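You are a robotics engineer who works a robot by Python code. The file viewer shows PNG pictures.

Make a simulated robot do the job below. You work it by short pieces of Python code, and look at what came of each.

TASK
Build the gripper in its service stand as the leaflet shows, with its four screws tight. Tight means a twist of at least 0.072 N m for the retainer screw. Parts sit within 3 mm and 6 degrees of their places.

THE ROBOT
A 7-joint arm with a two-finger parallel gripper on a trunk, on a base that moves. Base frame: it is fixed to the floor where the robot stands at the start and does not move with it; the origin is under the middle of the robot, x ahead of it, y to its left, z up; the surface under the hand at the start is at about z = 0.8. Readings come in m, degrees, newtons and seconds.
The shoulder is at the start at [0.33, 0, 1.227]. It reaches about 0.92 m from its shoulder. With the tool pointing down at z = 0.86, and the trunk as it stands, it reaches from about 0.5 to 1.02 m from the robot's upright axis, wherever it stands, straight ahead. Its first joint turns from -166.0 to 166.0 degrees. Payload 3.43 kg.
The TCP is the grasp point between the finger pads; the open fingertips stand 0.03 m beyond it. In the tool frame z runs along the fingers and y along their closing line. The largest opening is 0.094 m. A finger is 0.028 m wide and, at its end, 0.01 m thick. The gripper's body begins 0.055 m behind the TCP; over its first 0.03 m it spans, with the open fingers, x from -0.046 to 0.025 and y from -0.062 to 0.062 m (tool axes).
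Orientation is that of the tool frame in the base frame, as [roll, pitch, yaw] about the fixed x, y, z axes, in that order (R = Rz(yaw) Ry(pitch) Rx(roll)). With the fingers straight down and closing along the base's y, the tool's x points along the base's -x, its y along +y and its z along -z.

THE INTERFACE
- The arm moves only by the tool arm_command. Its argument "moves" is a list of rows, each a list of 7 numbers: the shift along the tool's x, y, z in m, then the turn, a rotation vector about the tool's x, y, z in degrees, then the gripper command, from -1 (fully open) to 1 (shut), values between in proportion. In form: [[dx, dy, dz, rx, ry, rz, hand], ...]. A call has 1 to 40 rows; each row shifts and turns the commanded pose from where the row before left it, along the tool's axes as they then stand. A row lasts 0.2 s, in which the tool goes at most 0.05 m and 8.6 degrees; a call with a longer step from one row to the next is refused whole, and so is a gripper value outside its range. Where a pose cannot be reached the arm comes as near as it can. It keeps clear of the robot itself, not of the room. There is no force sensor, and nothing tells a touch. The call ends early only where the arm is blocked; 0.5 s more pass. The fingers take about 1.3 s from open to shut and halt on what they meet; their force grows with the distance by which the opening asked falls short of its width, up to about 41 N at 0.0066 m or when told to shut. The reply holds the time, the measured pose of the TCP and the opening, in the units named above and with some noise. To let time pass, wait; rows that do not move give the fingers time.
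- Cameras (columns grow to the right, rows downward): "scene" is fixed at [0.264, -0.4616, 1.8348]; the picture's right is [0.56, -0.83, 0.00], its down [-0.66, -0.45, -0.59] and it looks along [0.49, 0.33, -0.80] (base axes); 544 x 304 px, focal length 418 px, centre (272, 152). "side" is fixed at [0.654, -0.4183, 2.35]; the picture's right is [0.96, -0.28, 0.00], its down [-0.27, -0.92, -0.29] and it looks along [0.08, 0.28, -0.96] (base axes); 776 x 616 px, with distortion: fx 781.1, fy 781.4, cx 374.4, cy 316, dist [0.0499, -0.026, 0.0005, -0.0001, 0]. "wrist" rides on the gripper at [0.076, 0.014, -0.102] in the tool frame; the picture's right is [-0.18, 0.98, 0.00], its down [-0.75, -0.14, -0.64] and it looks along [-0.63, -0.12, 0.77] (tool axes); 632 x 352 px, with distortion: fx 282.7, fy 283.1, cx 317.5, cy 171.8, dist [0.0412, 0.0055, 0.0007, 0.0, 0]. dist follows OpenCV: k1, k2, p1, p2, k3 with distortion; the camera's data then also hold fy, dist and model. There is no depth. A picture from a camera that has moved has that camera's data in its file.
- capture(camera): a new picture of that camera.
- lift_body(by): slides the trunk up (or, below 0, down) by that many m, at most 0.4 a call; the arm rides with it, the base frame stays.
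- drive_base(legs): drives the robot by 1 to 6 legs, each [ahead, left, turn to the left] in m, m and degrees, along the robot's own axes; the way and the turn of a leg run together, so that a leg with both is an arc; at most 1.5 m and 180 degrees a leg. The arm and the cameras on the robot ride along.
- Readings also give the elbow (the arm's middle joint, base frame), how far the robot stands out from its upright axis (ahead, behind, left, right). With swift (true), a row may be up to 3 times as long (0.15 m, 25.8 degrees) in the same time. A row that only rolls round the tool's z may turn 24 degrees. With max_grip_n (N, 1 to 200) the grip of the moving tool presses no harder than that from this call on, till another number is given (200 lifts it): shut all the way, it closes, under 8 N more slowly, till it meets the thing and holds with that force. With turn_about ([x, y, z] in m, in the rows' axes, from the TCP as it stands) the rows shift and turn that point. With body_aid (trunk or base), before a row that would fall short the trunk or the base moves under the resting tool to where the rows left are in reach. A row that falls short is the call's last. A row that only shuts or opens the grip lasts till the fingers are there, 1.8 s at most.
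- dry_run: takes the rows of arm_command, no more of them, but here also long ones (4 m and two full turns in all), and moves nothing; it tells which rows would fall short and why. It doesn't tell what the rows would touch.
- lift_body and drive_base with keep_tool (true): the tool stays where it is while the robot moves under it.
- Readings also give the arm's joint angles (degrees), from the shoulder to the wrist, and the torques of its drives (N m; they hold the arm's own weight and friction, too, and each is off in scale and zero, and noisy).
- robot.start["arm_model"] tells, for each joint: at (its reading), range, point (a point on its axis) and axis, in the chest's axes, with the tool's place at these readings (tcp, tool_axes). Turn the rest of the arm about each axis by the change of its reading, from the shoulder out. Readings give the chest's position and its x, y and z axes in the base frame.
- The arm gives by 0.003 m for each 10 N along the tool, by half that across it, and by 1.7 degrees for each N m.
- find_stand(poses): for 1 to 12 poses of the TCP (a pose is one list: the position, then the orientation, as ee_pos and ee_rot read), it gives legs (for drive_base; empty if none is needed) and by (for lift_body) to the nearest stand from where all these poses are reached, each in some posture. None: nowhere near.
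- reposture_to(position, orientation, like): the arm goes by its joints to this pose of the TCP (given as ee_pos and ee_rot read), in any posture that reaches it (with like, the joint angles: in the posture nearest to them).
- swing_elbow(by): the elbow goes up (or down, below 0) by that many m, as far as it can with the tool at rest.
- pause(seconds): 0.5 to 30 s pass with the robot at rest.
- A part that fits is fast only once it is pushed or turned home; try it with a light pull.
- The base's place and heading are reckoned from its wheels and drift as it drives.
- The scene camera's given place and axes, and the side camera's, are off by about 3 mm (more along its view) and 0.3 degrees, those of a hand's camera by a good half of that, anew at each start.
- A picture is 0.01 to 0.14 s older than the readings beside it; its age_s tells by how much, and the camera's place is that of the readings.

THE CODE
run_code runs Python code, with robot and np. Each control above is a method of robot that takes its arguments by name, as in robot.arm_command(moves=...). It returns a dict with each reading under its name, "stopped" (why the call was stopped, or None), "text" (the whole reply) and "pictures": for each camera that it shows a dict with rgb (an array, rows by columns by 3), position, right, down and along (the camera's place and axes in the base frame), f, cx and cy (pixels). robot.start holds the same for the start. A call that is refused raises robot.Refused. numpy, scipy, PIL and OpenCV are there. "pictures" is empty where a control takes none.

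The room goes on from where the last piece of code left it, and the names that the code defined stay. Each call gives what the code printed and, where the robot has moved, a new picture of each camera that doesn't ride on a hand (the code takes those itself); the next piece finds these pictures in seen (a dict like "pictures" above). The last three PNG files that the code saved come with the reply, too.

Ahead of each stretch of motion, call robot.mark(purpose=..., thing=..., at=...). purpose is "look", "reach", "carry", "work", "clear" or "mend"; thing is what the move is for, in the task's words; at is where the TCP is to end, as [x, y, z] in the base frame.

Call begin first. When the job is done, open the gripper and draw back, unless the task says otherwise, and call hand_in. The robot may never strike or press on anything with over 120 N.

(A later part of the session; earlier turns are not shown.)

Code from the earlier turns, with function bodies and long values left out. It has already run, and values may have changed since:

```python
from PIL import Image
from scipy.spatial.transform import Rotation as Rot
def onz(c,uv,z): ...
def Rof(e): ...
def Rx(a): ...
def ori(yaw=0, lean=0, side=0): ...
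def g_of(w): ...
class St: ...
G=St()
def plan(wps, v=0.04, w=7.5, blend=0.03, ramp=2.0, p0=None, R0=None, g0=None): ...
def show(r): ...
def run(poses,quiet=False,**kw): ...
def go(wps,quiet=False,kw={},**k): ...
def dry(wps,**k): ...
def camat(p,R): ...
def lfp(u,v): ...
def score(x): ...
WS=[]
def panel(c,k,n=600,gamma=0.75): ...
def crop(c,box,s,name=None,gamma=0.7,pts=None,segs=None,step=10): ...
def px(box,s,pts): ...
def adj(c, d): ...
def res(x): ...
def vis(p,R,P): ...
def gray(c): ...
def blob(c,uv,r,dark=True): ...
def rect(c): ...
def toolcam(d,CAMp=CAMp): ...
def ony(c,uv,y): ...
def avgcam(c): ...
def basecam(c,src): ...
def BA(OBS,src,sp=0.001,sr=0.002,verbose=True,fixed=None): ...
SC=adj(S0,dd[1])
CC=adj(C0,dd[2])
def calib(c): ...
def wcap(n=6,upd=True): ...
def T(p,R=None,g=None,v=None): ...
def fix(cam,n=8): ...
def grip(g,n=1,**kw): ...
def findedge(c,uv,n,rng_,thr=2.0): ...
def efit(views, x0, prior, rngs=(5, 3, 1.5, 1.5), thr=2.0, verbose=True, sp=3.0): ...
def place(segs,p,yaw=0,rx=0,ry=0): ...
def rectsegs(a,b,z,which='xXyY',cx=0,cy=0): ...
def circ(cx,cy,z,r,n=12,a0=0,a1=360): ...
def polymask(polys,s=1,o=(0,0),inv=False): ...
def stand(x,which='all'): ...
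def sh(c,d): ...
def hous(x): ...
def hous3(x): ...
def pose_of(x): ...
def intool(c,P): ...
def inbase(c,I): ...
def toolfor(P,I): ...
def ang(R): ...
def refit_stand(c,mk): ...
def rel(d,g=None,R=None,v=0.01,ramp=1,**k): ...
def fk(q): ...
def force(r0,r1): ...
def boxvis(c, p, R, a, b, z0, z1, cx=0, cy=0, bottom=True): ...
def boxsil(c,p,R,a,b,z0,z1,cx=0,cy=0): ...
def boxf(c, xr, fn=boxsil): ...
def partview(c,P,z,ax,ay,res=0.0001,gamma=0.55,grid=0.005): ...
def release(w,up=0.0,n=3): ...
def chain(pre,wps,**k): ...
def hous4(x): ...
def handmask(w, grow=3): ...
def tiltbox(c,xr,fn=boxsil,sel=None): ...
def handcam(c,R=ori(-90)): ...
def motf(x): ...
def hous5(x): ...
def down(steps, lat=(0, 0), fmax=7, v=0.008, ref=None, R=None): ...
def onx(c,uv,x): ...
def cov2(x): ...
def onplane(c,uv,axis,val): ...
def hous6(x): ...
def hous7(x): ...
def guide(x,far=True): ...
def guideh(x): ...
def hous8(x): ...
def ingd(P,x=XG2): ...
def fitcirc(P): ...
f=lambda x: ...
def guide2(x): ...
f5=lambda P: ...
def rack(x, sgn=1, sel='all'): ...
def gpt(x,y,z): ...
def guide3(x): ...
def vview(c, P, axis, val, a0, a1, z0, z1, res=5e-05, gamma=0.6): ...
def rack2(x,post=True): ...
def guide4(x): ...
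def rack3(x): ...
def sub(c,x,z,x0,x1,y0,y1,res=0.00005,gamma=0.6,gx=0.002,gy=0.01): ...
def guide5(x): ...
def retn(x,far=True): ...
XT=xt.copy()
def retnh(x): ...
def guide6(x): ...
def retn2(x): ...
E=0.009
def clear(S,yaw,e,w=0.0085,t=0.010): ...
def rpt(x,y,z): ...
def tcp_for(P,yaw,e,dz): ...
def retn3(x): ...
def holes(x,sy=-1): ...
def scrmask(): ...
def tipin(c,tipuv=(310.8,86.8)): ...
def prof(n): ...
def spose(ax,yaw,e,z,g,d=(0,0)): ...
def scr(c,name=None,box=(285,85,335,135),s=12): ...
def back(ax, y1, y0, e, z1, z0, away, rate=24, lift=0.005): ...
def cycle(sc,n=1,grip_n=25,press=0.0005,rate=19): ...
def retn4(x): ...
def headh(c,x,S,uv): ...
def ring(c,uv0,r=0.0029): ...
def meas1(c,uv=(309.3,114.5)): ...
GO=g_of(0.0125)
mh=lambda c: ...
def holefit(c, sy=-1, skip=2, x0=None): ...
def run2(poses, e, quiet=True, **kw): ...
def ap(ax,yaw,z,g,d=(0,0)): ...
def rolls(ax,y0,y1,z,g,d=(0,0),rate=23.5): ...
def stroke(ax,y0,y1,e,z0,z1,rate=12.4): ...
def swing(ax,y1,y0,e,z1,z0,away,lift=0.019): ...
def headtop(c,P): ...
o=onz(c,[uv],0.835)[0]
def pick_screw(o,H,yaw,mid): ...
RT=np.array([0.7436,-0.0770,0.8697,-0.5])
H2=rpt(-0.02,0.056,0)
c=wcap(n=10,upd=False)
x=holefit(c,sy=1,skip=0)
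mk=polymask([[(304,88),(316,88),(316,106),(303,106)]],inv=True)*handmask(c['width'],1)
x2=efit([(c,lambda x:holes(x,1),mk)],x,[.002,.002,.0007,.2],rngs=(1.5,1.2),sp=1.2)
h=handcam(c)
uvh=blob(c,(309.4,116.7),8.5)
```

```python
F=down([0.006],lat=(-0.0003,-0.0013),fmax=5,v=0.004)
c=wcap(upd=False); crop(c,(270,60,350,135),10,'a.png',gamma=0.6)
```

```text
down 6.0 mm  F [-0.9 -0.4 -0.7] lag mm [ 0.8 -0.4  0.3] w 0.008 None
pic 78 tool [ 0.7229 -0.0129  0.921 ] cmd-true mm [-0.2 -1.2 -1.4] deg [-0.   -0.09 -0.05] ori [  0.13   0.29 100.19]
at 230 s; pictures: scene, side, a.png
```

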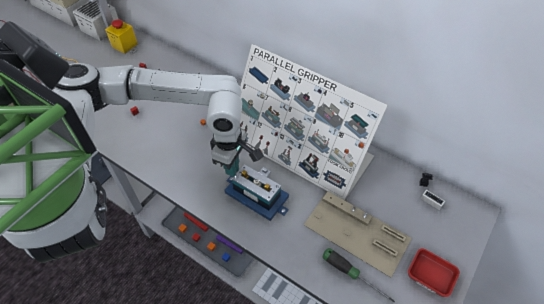

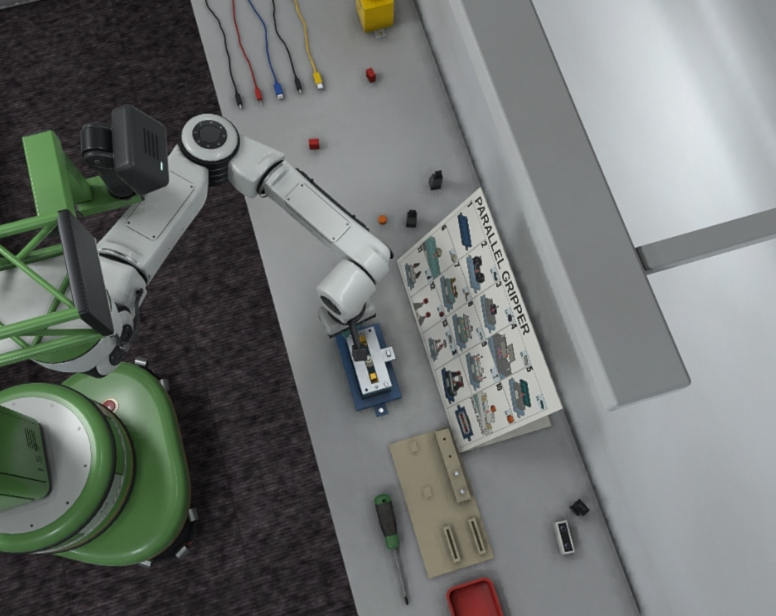

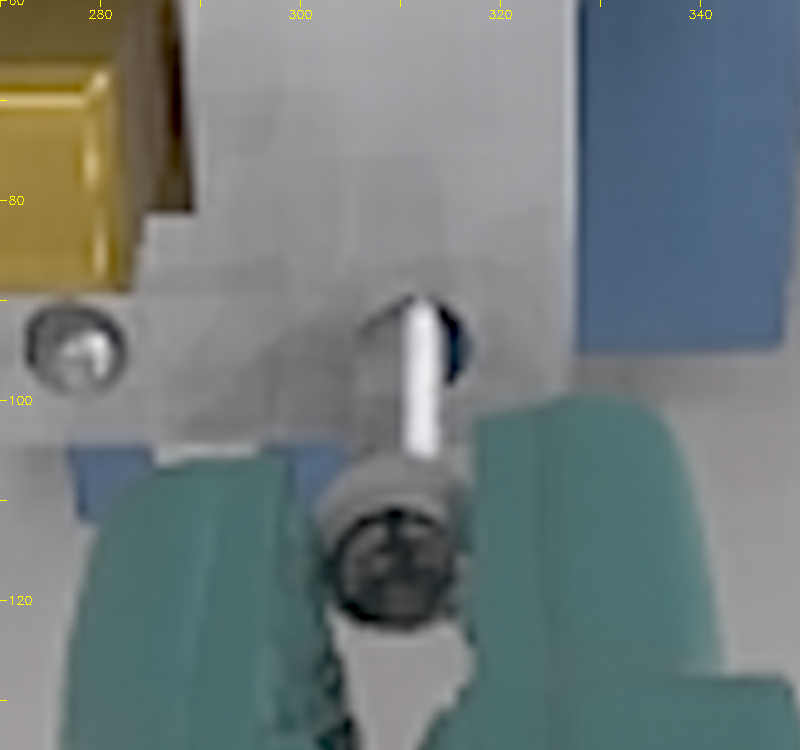

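```python
F=down([0.016,0.003],fmax=4,v=0.007)
c=wcap(upd=False); crop(c,(260,80,360,155),8,'a.png',gamma=0.6)
print('h mm',(c['tool'][0][2]-RT[2])*1000)
```

```text
down 16.0 mm  F [1.3 0.2 1.1] lag mm [-0.7  0.8  1.2] w 0.008 None
down 19.0 mm  F [-1.3  0.8  1.1] lag mm [-0.6  1.7  1.1] w 0.008 None
pic 79 tool [ 0.7229 -0.0123  0.9027] cmd-true mm [-0.2 -1.8 -2.1] deg [-0.   -0.19  0.01] ori [  0.22   0.36 100.13]
h mm 33.04418551075694
at 232 s; pictures: scene, side, a.png
```

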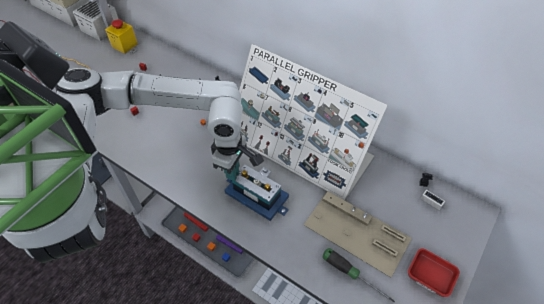

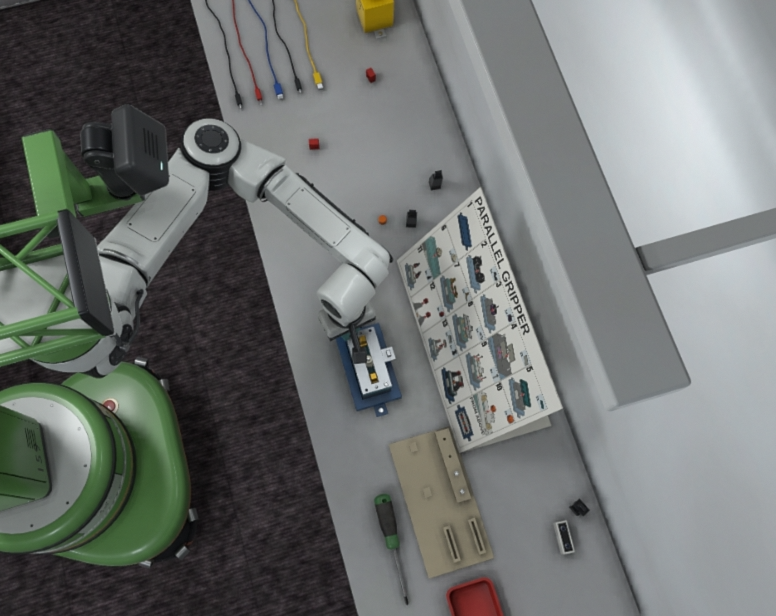

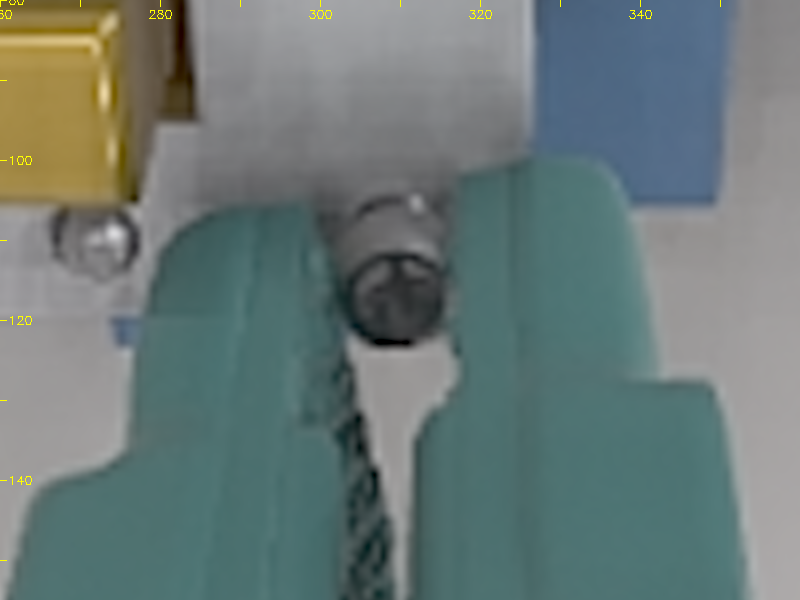

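```python
ims=[]
for k in (9,10,11):
    a=panel(WS[1],k); ims.append(np.array(a))
print([i.shape for i in ims])
Image.fromarray(np.hstack(ims).astype(np.uint8)).save('a.png')
ims=[]
for k in (12,13,14):
    a=panel(WS[1],k); ims.append(np.array(a))
Image.fromarray(np.hstack(ims).astype(np.uint8)).save('b.png')
```

```text
[(624, 600, 3), (624, 600, 3), (624, 600, 3)]
at 232 s; pictures: a.png, b.png
```

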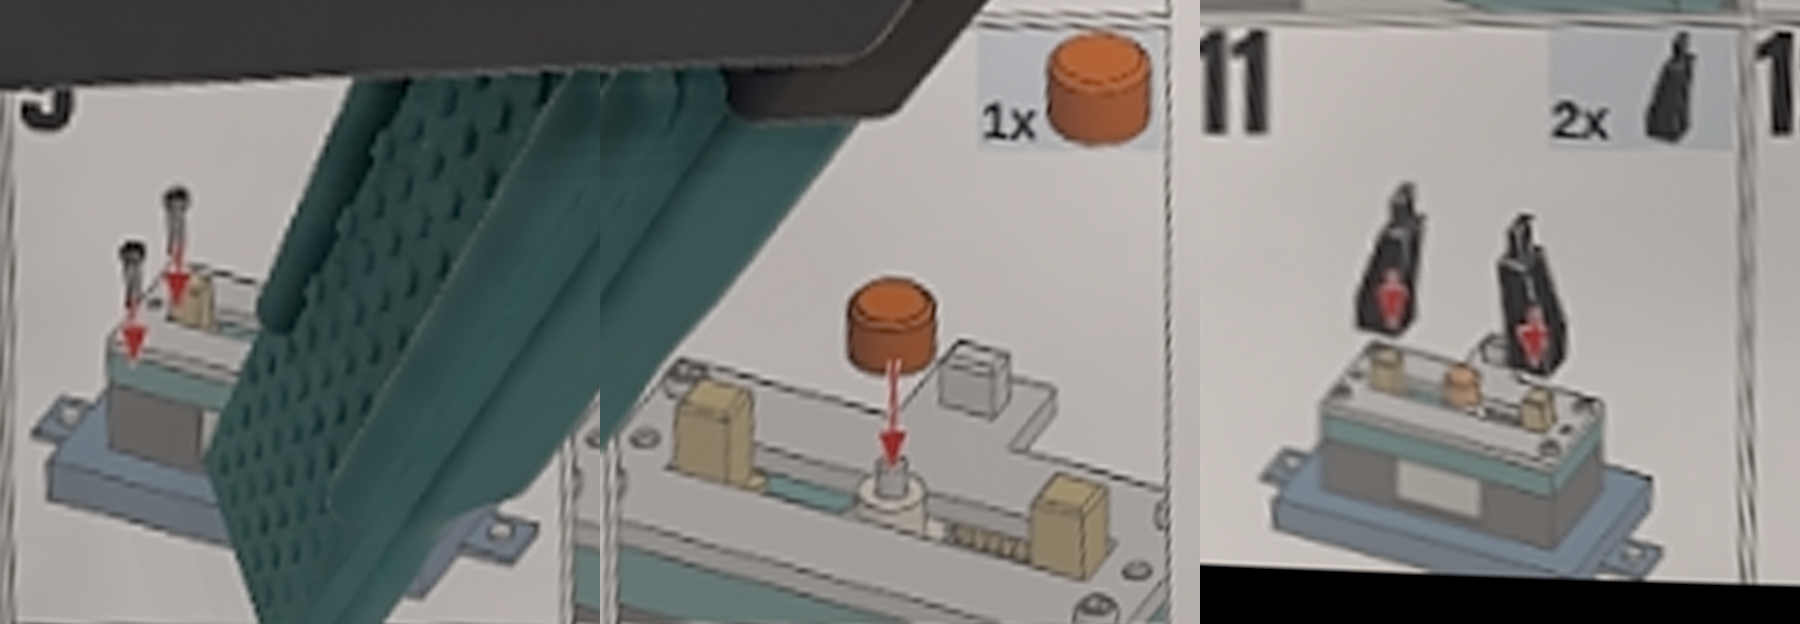

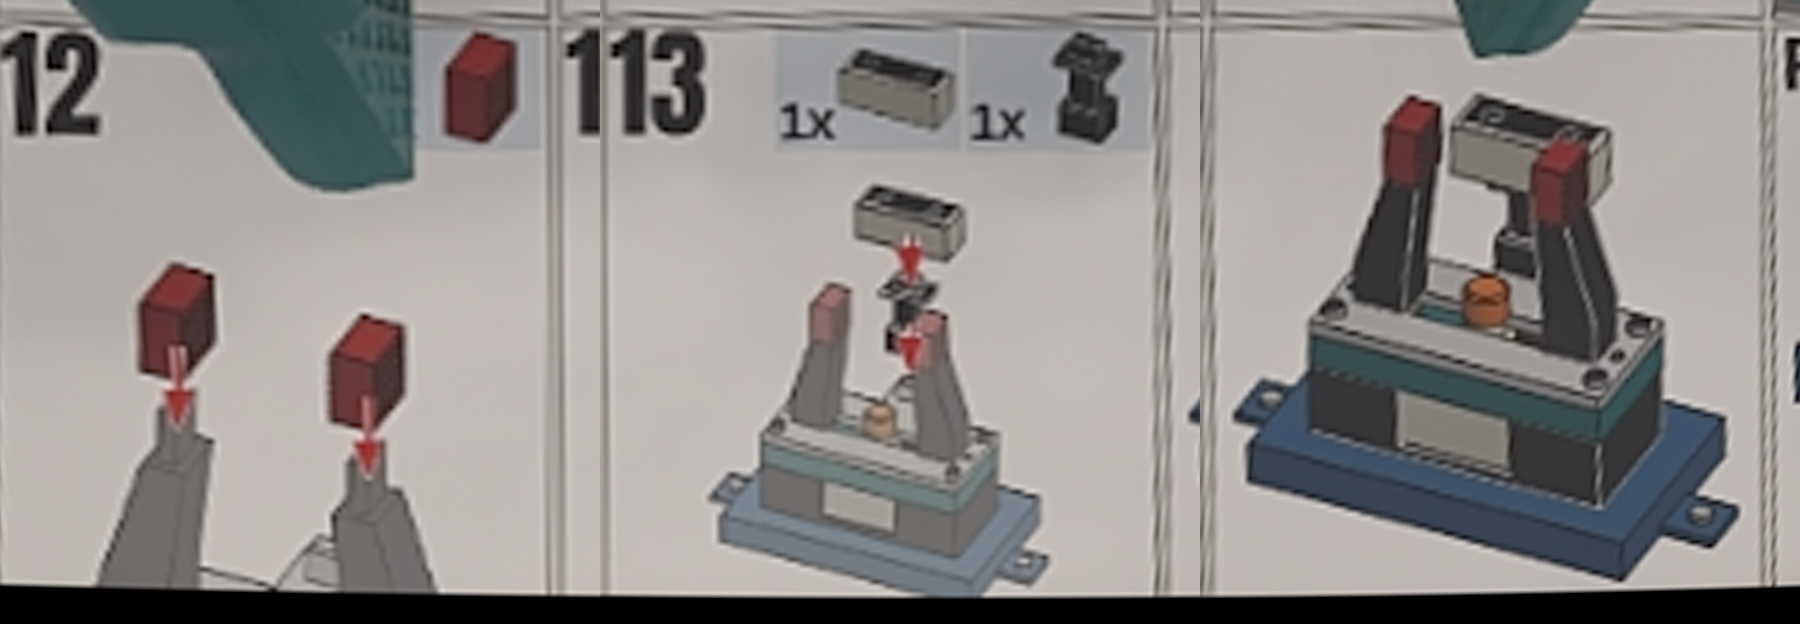

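```python
ims=[np.array(panel(WS[0],k)) for k in (9,14,15)]
Image.fromarray(np.hstack(ims).astype(np.uint8)).save('a.png')
ims=[np.array(panel(SC,9)),np.array(panel(CC,9)),np.array(panel(WS[1],15))]
Image.fromarray(np.hstack(ims).astype(np.uint8)).save('b.png')
```

```text
at 232 s; pictures: a.png, b.png
```

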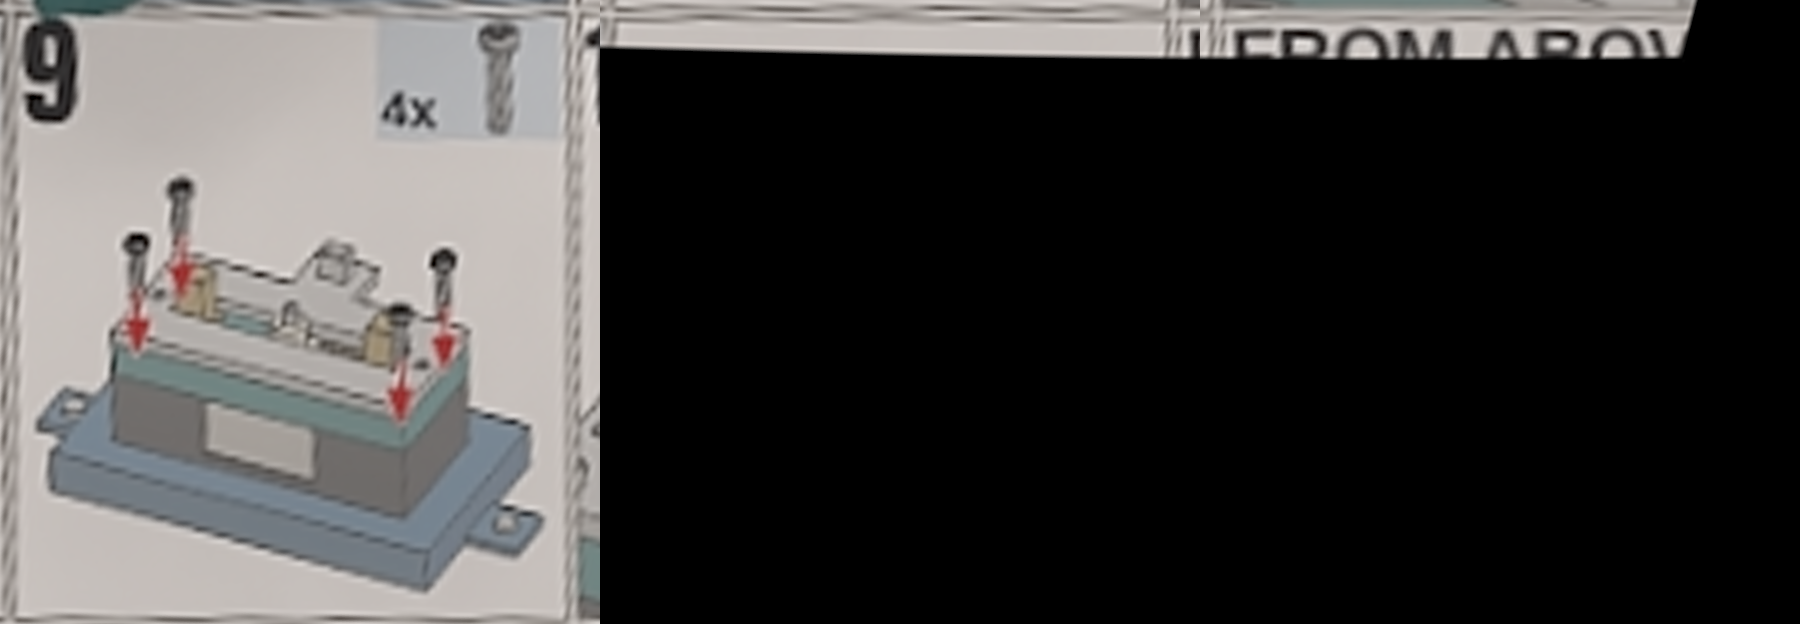

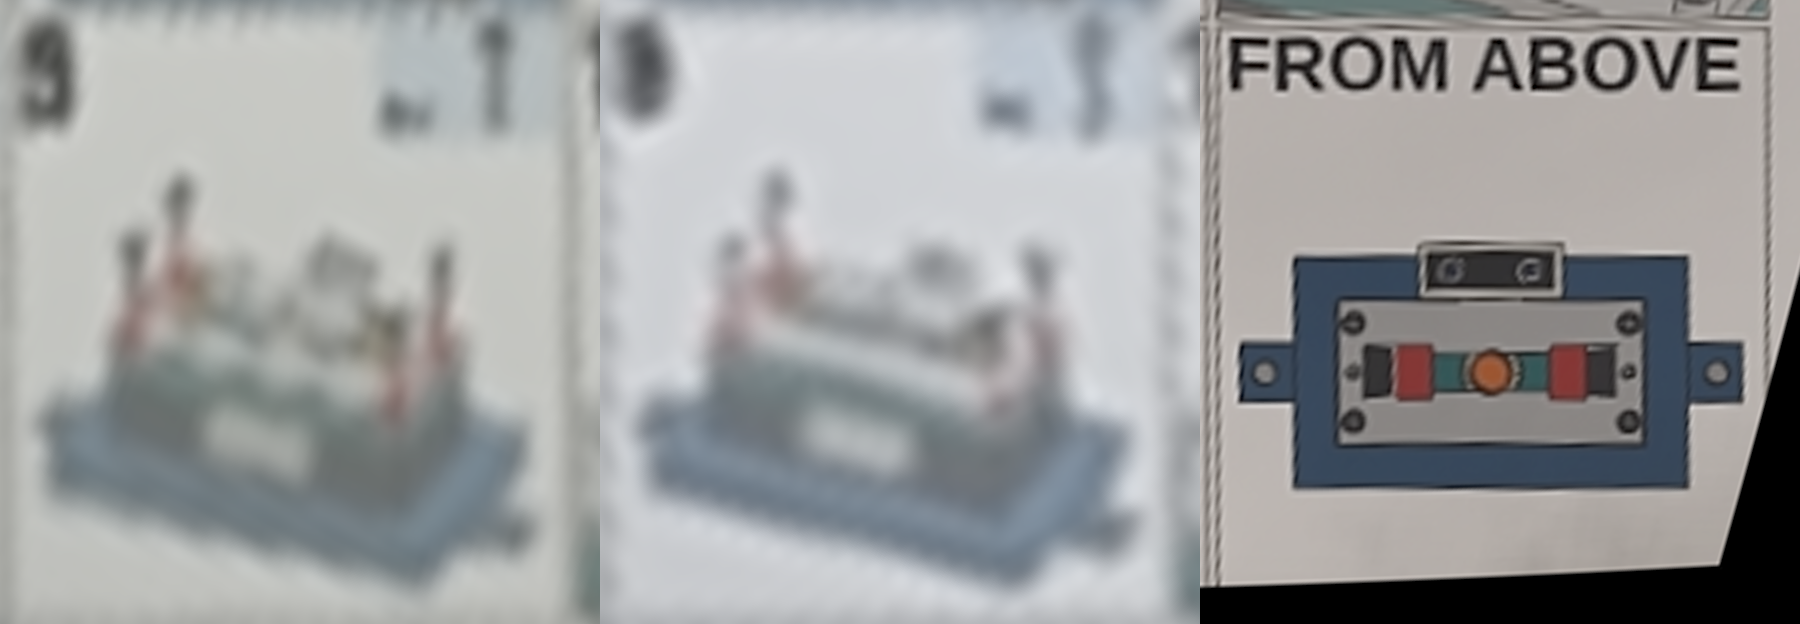

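```python
AX=np.array([0.7240,-0.0216]); ZC=0.8993
robot.mark(purpose='work',thing='screw',at=[0.7203,-0.0285,0.9014])
r0=G.last
r=run(stroke(AX,100,66,0.008,G.p[2]-0.0004,ZC)); print(force(r0,r))
c=wcap(upd=False); a1=crop(c,(260,80,360,155),6,gamma=0.6); print('h',(c['tool'][0][2]-RT[2])*1000)
ps=[(G.p.copy(),G.R.copy(),GO)]+[spose(AX,66,e,ZC+dz,GO) for e,dz in((0.004,0.001),(-0.002,0.0015),(-0.007,0.001),(-0.009,0))]
r=run(ps)
c=wcap(upd=False); a2=crop(c,(260,90,360,165),6,gamma=0.6); print('h',(c['tool'][0][2]-RT[2])*1000)
Image.fromarray(np.hstack([a1,a2])).save('a.png')
```

```text
t 232.9 pos [ 0.7278 -0.015   0.9023] err mm [ 0.6 -0.7  3. ] rot err [-0.12  0.28  0.06] w 0.008 stop None
   q [-53.7, 82.6, 102.6, 109.2, -79.1, -80.6, -123.5] tq [2.21, 12.71, -8.13, 2.14, -0.84, 0.31, 0.14]
[0.4 1.3 0.6]
pic 80 tool [ 0.7279 -0.0138  0.902 ] cmd-true mm [-0.7 -0.5 -2.8] deg [ 0.06 -0.32 -0.06] ori [ 0.11  0.52 66.2 ]
h 32.34056477466962
t 234.5 pos [ 0.7206 -0.0293  0.9009] err mm [0.2 0.5 1.6] rot err [0.01 0.33 0.06] w 0.0121 stop None
   q [-52.0, 81.9, 102.5, 110.2, -78.4, -81.2, -126.2] tq [0.97, 14.0, -8.43, 3.11, -0.86, -0.22, 0.15]
pic 81 tool [ 0.7209 -0.0285  0.9011] cmd-true mm [-0.5 -1.3 -1.8] deg [-0.05 -0.34 -0.05] ori [ 0.23  0.48 66.19]
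h 31.447679004399042
at 235 s; pictures: scene, side, a.png
```

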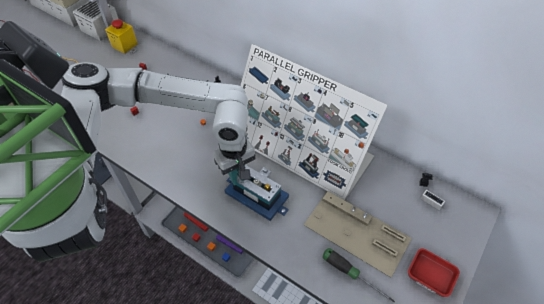

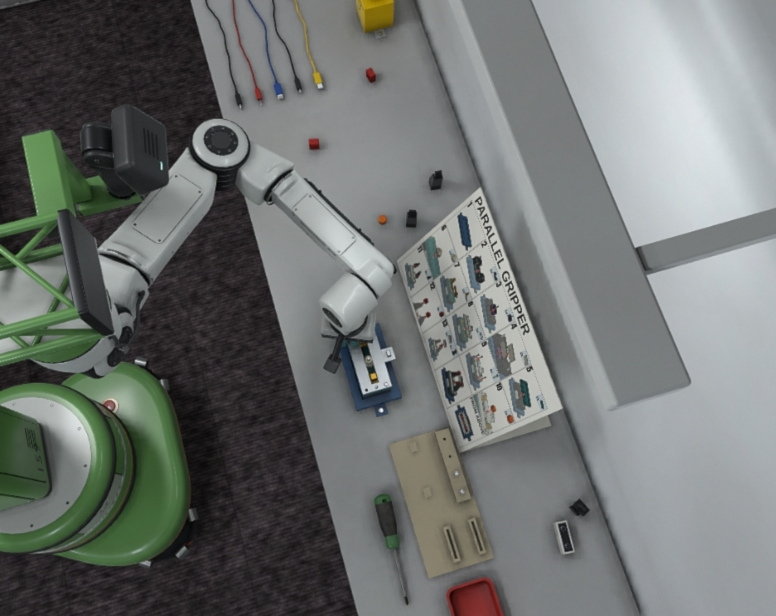

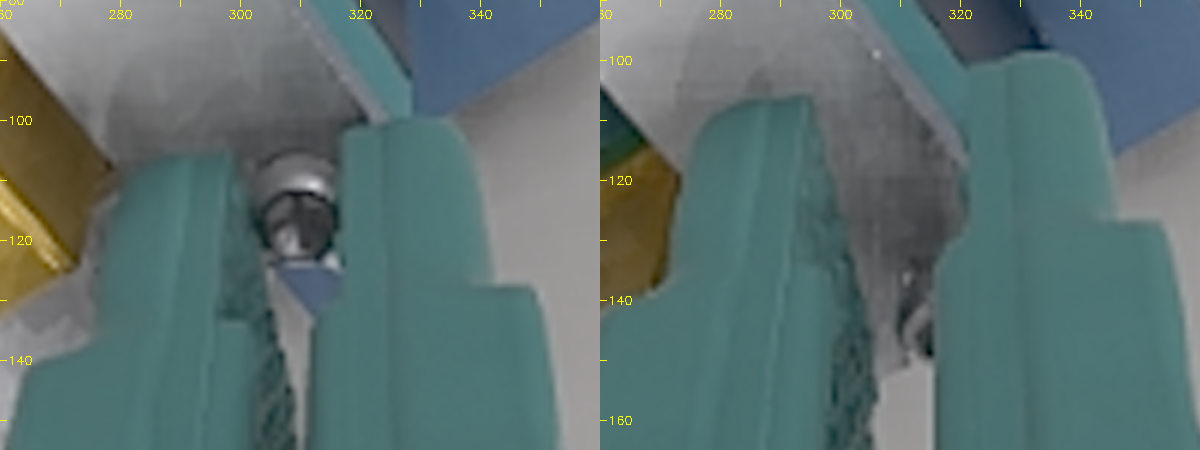

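```python
def cyc(ax,y0,y1,e,z0,z1,away,first=False,n=12,zprev=None):
    ps=[]
    if not first:
        ps=[(G.p.copy(),G.R.copy(),GO)]+swing(ax,y1,y0,e,G.p[2],z0,away)
    else: ps=[spose(ax,y0,e,z0,GO)]
    ps+=[(ps[-1][0].copy(),ps[-1][1].copy(),1)]+stroke(ax,y0,y1,e,z0,z1)
    r=run(ps,quiet=True,max_grip_n=n)
    a=Rot.from_matrix(Rof(r['ee_rot'])@G.R.T).as_rotvec(degrees=True)
    print('t',r['time'],'rows',len(ps),'w',r['width'],'q7 tq',r['joint torques'][6],'yaw lag',round(a[2],2),'err',np.round((np.array(r['ee_pos'])-G.p)*1000,1),'tq',r['joint torques'][:6],r['stopped'])
    return r
robot.mark(purpose='work',thing='screw',at=[0.730,-0.014,0.9014])
r=cyc(AX,66,-134,-E,ZC+0.0012,ZC+0.0005,(-14,9.5),first=True)
c=wcap(upd=False); print('h',(c['tool'][0][2]-RT[2])*1000); crop(c,(200,60,420,200),4,'a.png',gamma=0.6)
print('axis true',c['tool'][0]-c['tool'][1][:,0]*E)
```

```text
t 239.9 rows 19 w 0.0079 q7 tq 0.06 yaw lag 0.06 err [0.1 0.8 2.8] tq [1.72, 13.63, -9.25, 2.86, -0.85, -0.09] None
pic 82 tool [ 0.7309 -0.0142  0.902 ] cmd-true mm [-0.6 -0.9 -2.3] deg [ 0.09  0.06 -0.03] ori [  -0.22   -0.2  -133.83]
h 32.34553244679317
axis true [ 0.7246 -0.0207  0.9021]
at 240 s; pictures: scene, side, a.png
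```

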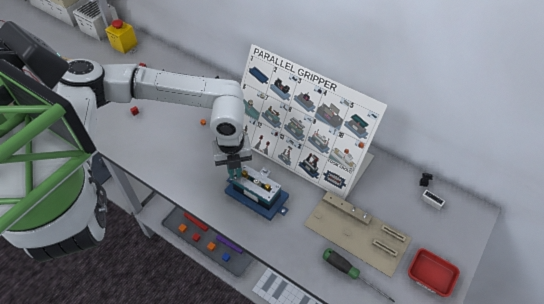

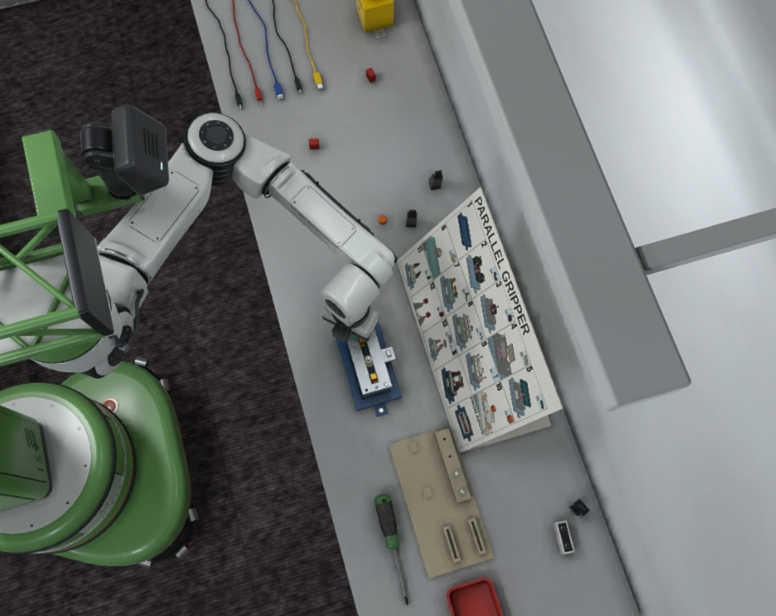

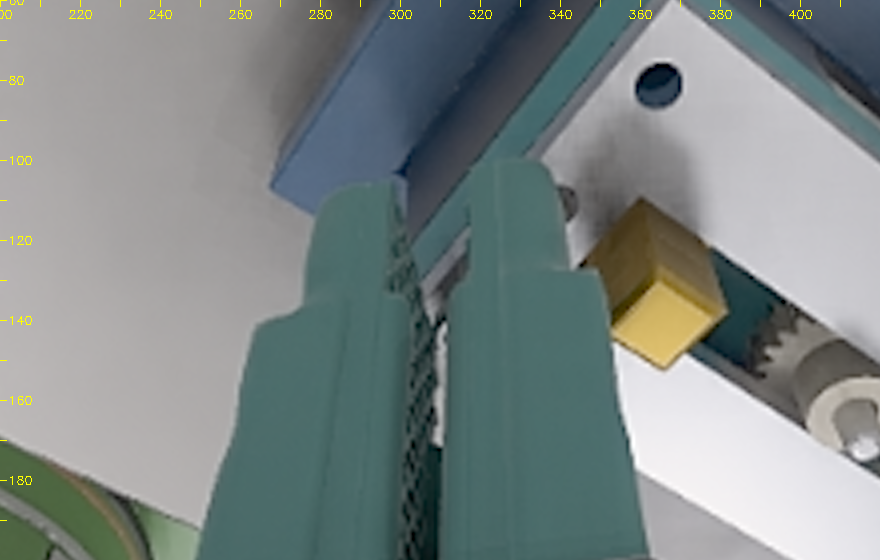

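```python
for i in range(3):
    r=cyc(AX,66,-134,-E,ZC+0.0007,ZC+0.0001,(-14,9.5))
    if r['width']<0.0068 or r['joint torques'][6]>0.3 or r['stopped']: break
c=wcap(upd=False); print('h',(c['tool'][0][2]-RT[2])*1000); crop(c,(200,60,420,200),4,'a.png',gamma=0.6)
print('axis true',c['tool'][0]-c['tool'][1][:,0]*E)
```

```text
t 248.4 rows 34 w 0.0081 q7 tq 0.12 yaw lag -0.14 err [-0.5 -0.3  1. ] tq [1.27, 13.46, -9.2, 2.47, -0.83, 0.09] None
t 257.1 rows 34 w 0.0076 q7 tq 0.13 yaw lag -0.14 err [0.1 0.6 5. ] tq [1.47, 13.55, -8.9, 2.96, -0.78, -0.01] None
t 265.2 rows 34 w 0.0076 q7 tq 0.1 yaw lag -0.34 err [-0.7  0.4  2.4] tq [2.63, 13.07, -8.95, 3.88, -1.26, 0.11] None
pic 83 tool [ 0.73   -0.014   0.9024] cmd-true mm [ 0.2 -1.1 -3. ] deg [-0.26 -0.03  0.39] ori [  -0.14    0.25 -134.25]
h 32.7054049543396
axis true [ 0.7237 -0.0204  0.9024]
at 265 s; pictures: scene, side, a.png
```

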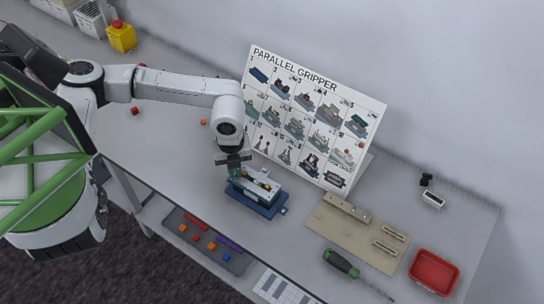

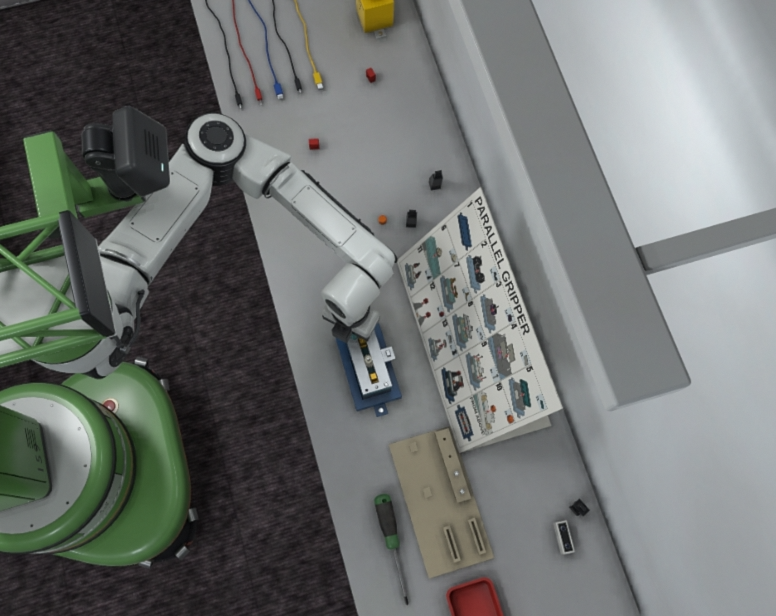

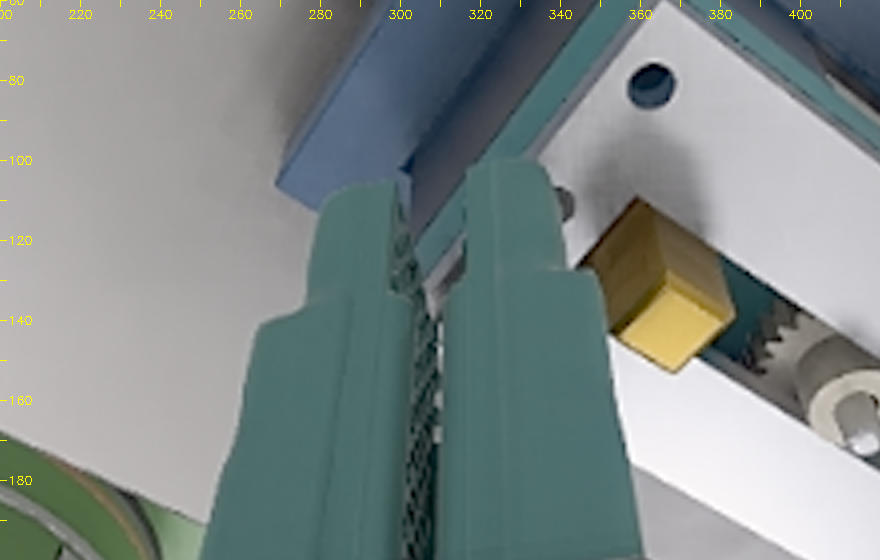

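```python
a1=crop(WS[82],(310,50,450,200),5,gamma=0.7); a2=crop(WS[83],(310,50,450,200),5,gamma=0.7)
Image.fromarray(np.hstack([a1,a2])).save('a.png')
for k in (82,83):
    w=WS[k]; uv=blob(w,(363.5,81.3),9); print(k,uv,onz(w,[uv],RT[2]))
d=np.clip(128+(WS[83]['rgb']-WS[82]['rgb'])*2,0,255).astype(np.uint8); Image.fromarray(d).resize((1264,704)).save('b.png')
```

```text
82 [364.4601  81.6031] [[ 0.7646 -0.0216  0.8697]]
83 [362.6945  81.6944] [[ 0.763  -0.0208  0.8697]]
at 265 s; pictures: a.png, b.png
```

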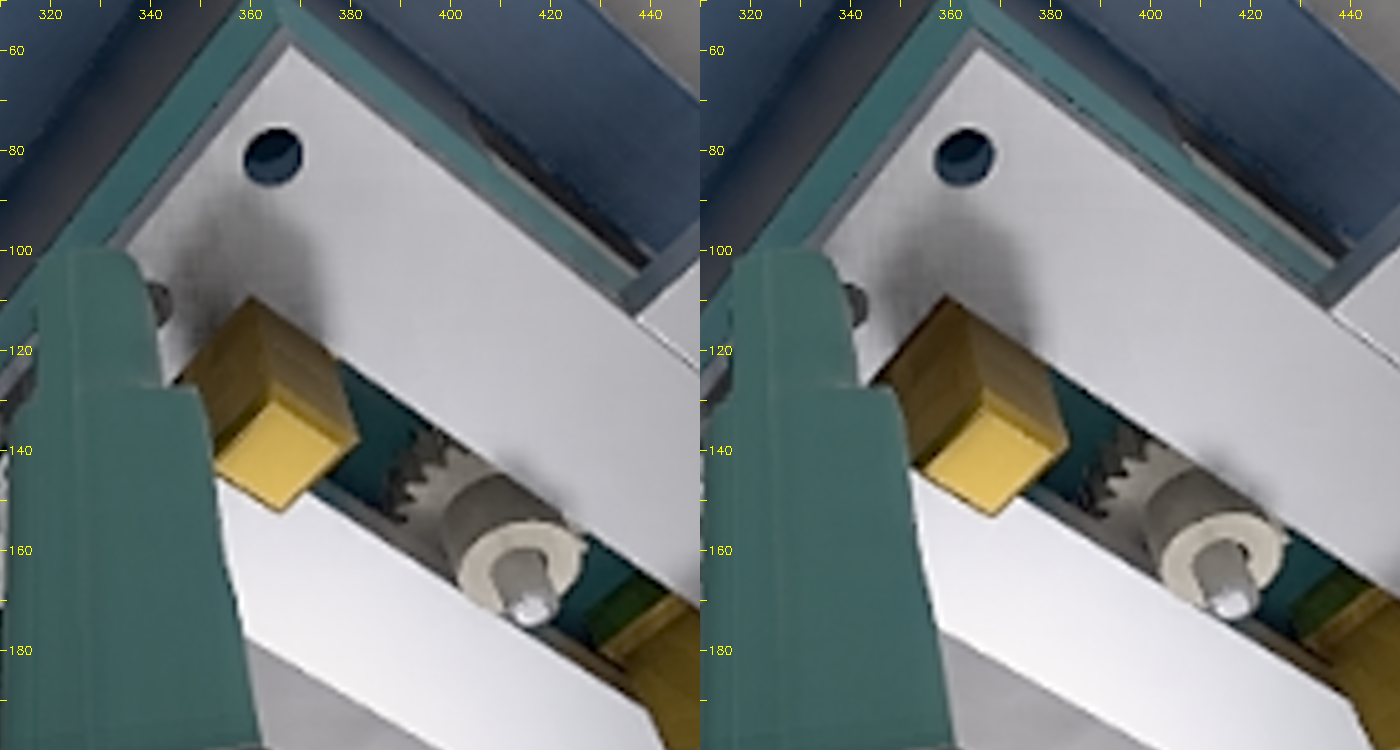

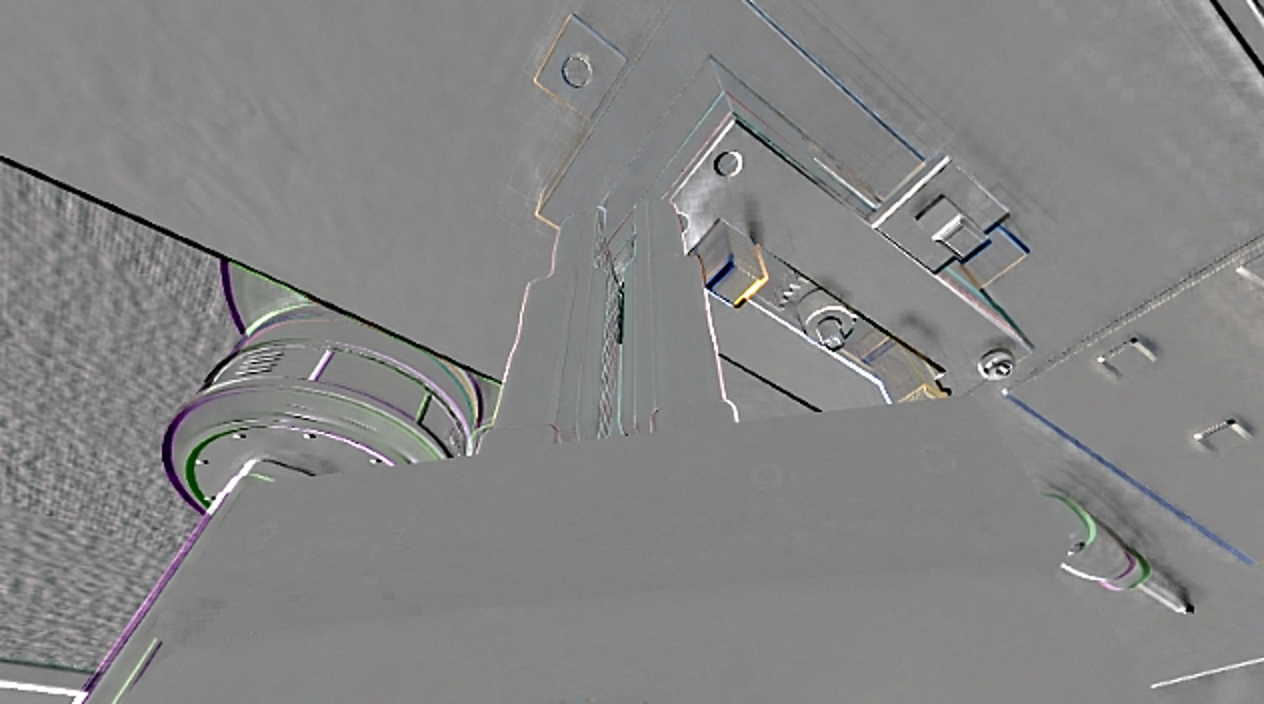

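```python
L=[l[3] for l in G.log[-4:]]
for a in L[1:]: print(force(L[0],a))
for k in (82,83):
    w=WS[k]
    x=efit([(w,retn2,handmask(w['width'],1))],RT,[.002,.002,.0005,.5],rngs=(3,2,1.5),sp=2)
    globals()['XR%d'%k]=x
a1=crop(WS[82],(335,95,395,165),12,gamma=0.7); a2=crop(WS[83],(335,95,395,165),12,gamma=0.7)
Image.fromarray(np.hstack([a1,a2])).save('a.png')
```

```text
[-0.8 -0.   0.6]
[0.  0.  0.8]
[1.6 2.  0.2]
fit [ 0.7444 -0.0771  0.87   -0.234 ] 
  sd [0.     0.0001 0.0002 0.0367] n [142] med [0.09]
fit [ 0.7432 -0.0772  0.8685  0.474 ] 
  sd [0.     0.0001 0.0001 0.0357] n [147] med [0.11]
at 265 s; pictures: a.png
```

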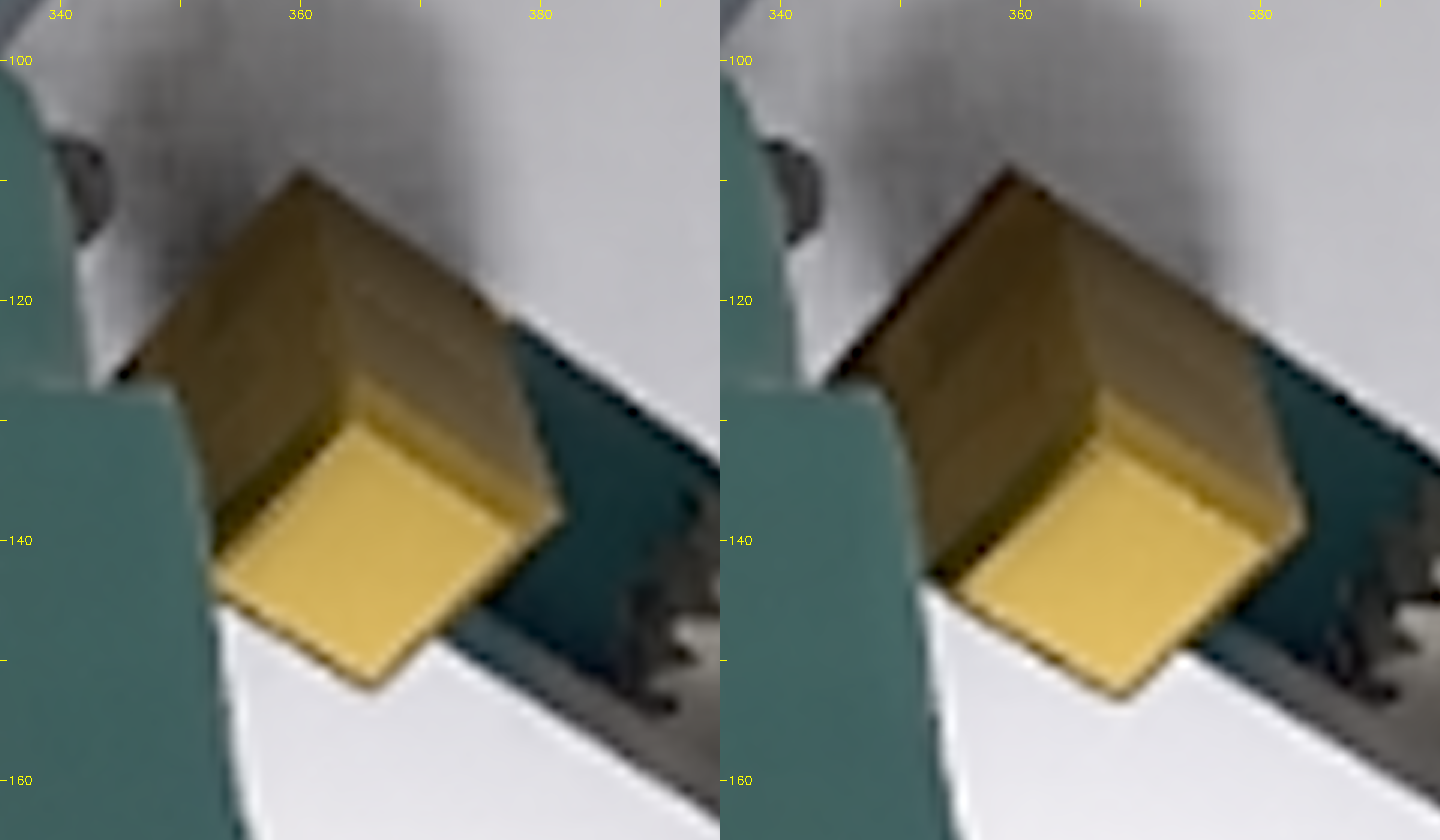

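```python
def posttop(w,x,uvs):
    P=onz(w,uvs,x[2]+0.0145); return np.round(np.array([ingd(p,x) for p in P])[:,:2]*1000,1)
print(posttop(WS[82],XR82,[(364.5,130),(378,139.7),(366,152),(352.5,143.2)]))
print(posttop(WS[83],XR83,[(366.8,130.5),(380.5,140.5),(368.5,153),(355,144)]))
print(posttop(WS[77],x2,[(261.5,63.5),(279.5,63.5),(280.5,80.5),(263,80.5)]))
print(XT)
for k,x in((82,XR82),(83,XR83)):
    w=WS[k]; print(k,'axis in ret',ingd(w['tool'][0]-w['tool'][1][:,0]*E,x)*1000)
crop(WS[83],(330,60,530,210),6,'a.png',segs=retn2(XR83))
```

```text
[[ 5.  44.6]
 [ 4.8 35.2]
 [-4.6 34.9]
 [-4.5 44.3]]
[[ 5.6 42.8]
 [ 5.  33. ]
 [-4.5 32.8]
 [-4.2 42.4]]
[[ 5.2 36.6]
 [-3.9 36.6]
 [-3.6 45.4]
 [ 5.6 45.4]]
[ 0.7488  0.3214  0.8063 -3.5735  0.0021  0.0806  0.0289  0.0616  0.0021  0.0032  0.0077  0.0482]
82 axis in ret [-20.0386  56.341   32.0955]
83 axis in ret [-19.0287  56.8978  33.9108]
at 265 s; pictures: a.png
```

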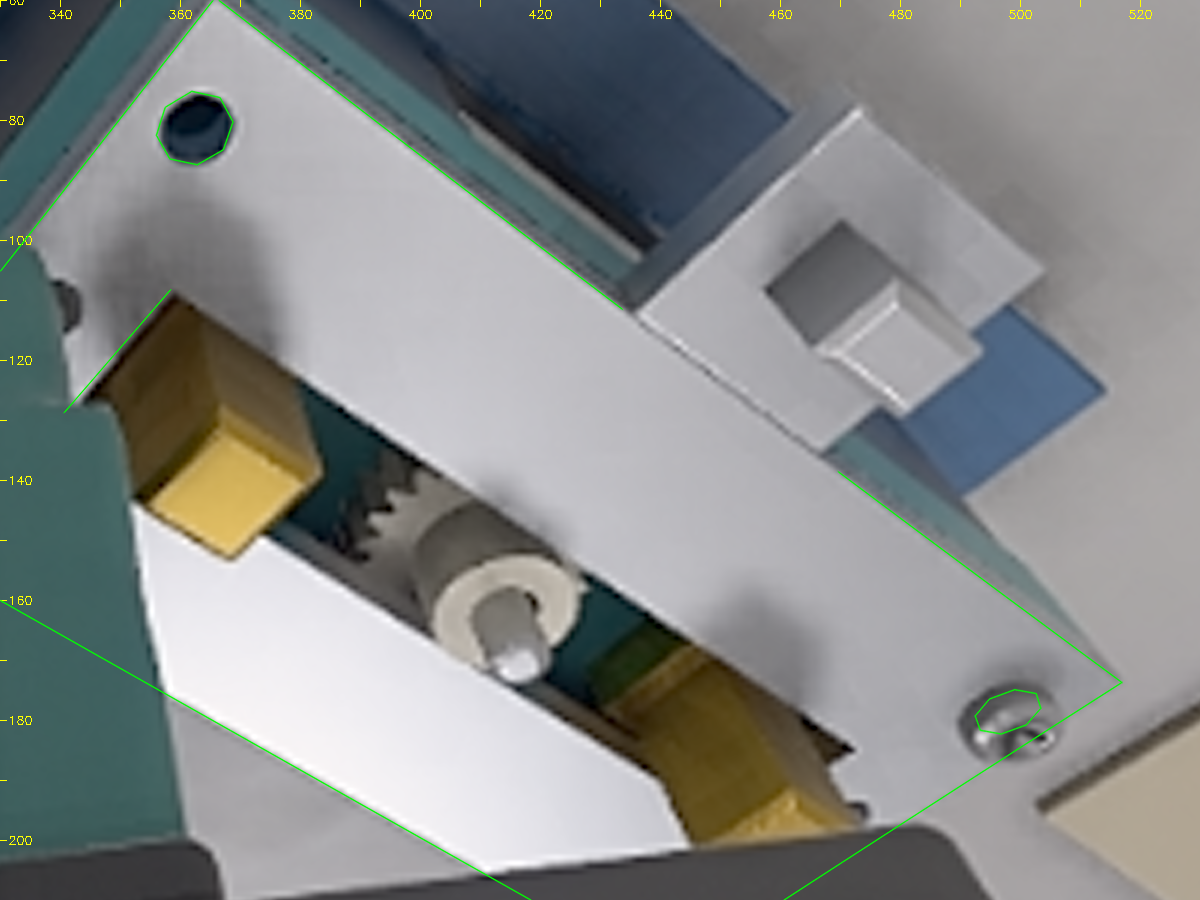

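```python
def swing(ax,y1,y0,e,z1,z0,away,lift=0.019,sh=0.001):
    away=np.array(away,float)/np.linalg.norm(away); d=away*sh
    a=spose(ax,y1,e,z1+lift,GO,d)[0]; b=spose(ax,y0,e,z0+lift,GO,d)[0]; sg=np.sign(y0-y1)
    ps=[spose(ax,y1,e,z1+0.006,GO,d),(a+(b-a)*0.05-[0,0,0.002],G.Roff@ori(y1+sg*8),GO)]
    a2=a+(b-a)*0.05-[0,0,0.002]; b2=b-(b-a)*0.05; ya,yb=y1+sg*8,y0-sg*8
    n=int(max(np.ceil(abs(yb-ya)/23.5),np.ceil(np.linalg.norm(b2-a2)/0.00195)))
    ps+=[(a2+(b2-a2)*s,G.Roff@ori(ya+(yb-ya)*s),GO) for s in np.arange(1,n+1)/n]
    ps+=[spose(ax,y0,e,z0+lift-0.001,GO,d),spose(ax,y0,e,z0+0.009,GO,d),spose(ax,y0,e,z0+0.002,GO,d),spose(ax,y0,e,z0,GO,d*0.4)]
    return ps
sw=swing(AX,-134,62,-E,G.p[2],ZC+0.0005,(-14,9.5))
r=run([(G.p.copy(),G.R.copy(),GO)]+sw[:-3])
c=wcap(n=10,upd=False)
x=efit([(c,retn2,handmask(c['width'],1))],XR83,[.002,.002,.0005,.5],rngs=(3,2,1.5),sp=2)
crop(c,(200,20,400,170),6,'a.png',segs=retn2(x))
```

```text
t 268.5 pos [ 0.7186 -0.029   0.9237] err mm [-0.4 -0.   5.9] rot err [-0.28 -0.06 -0.24] w 0.0123 stop None
   q [-54.6, 67.6, 88.0, 112.5, -70.1, -99.9, -117.7] tq [0.73, 11.99, -8.42, 3.87, -0.84, -0.34, 0.17]
pic 84 tool [ 0.7184 -0.0283  0.9236] cmd-true mm [ 0.6 -0.7 -5.8] deg [0.16 0.03 0.27] ori [-0.18  0.27 61.88]
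fit [ 0.744  -0.0779  0.8696  0.7276] 
  sd [0.0001 0.0001 0.0001 0.047 ] n [136] med [0.05]
at 268 s; pictures: scene, side, a.png
```

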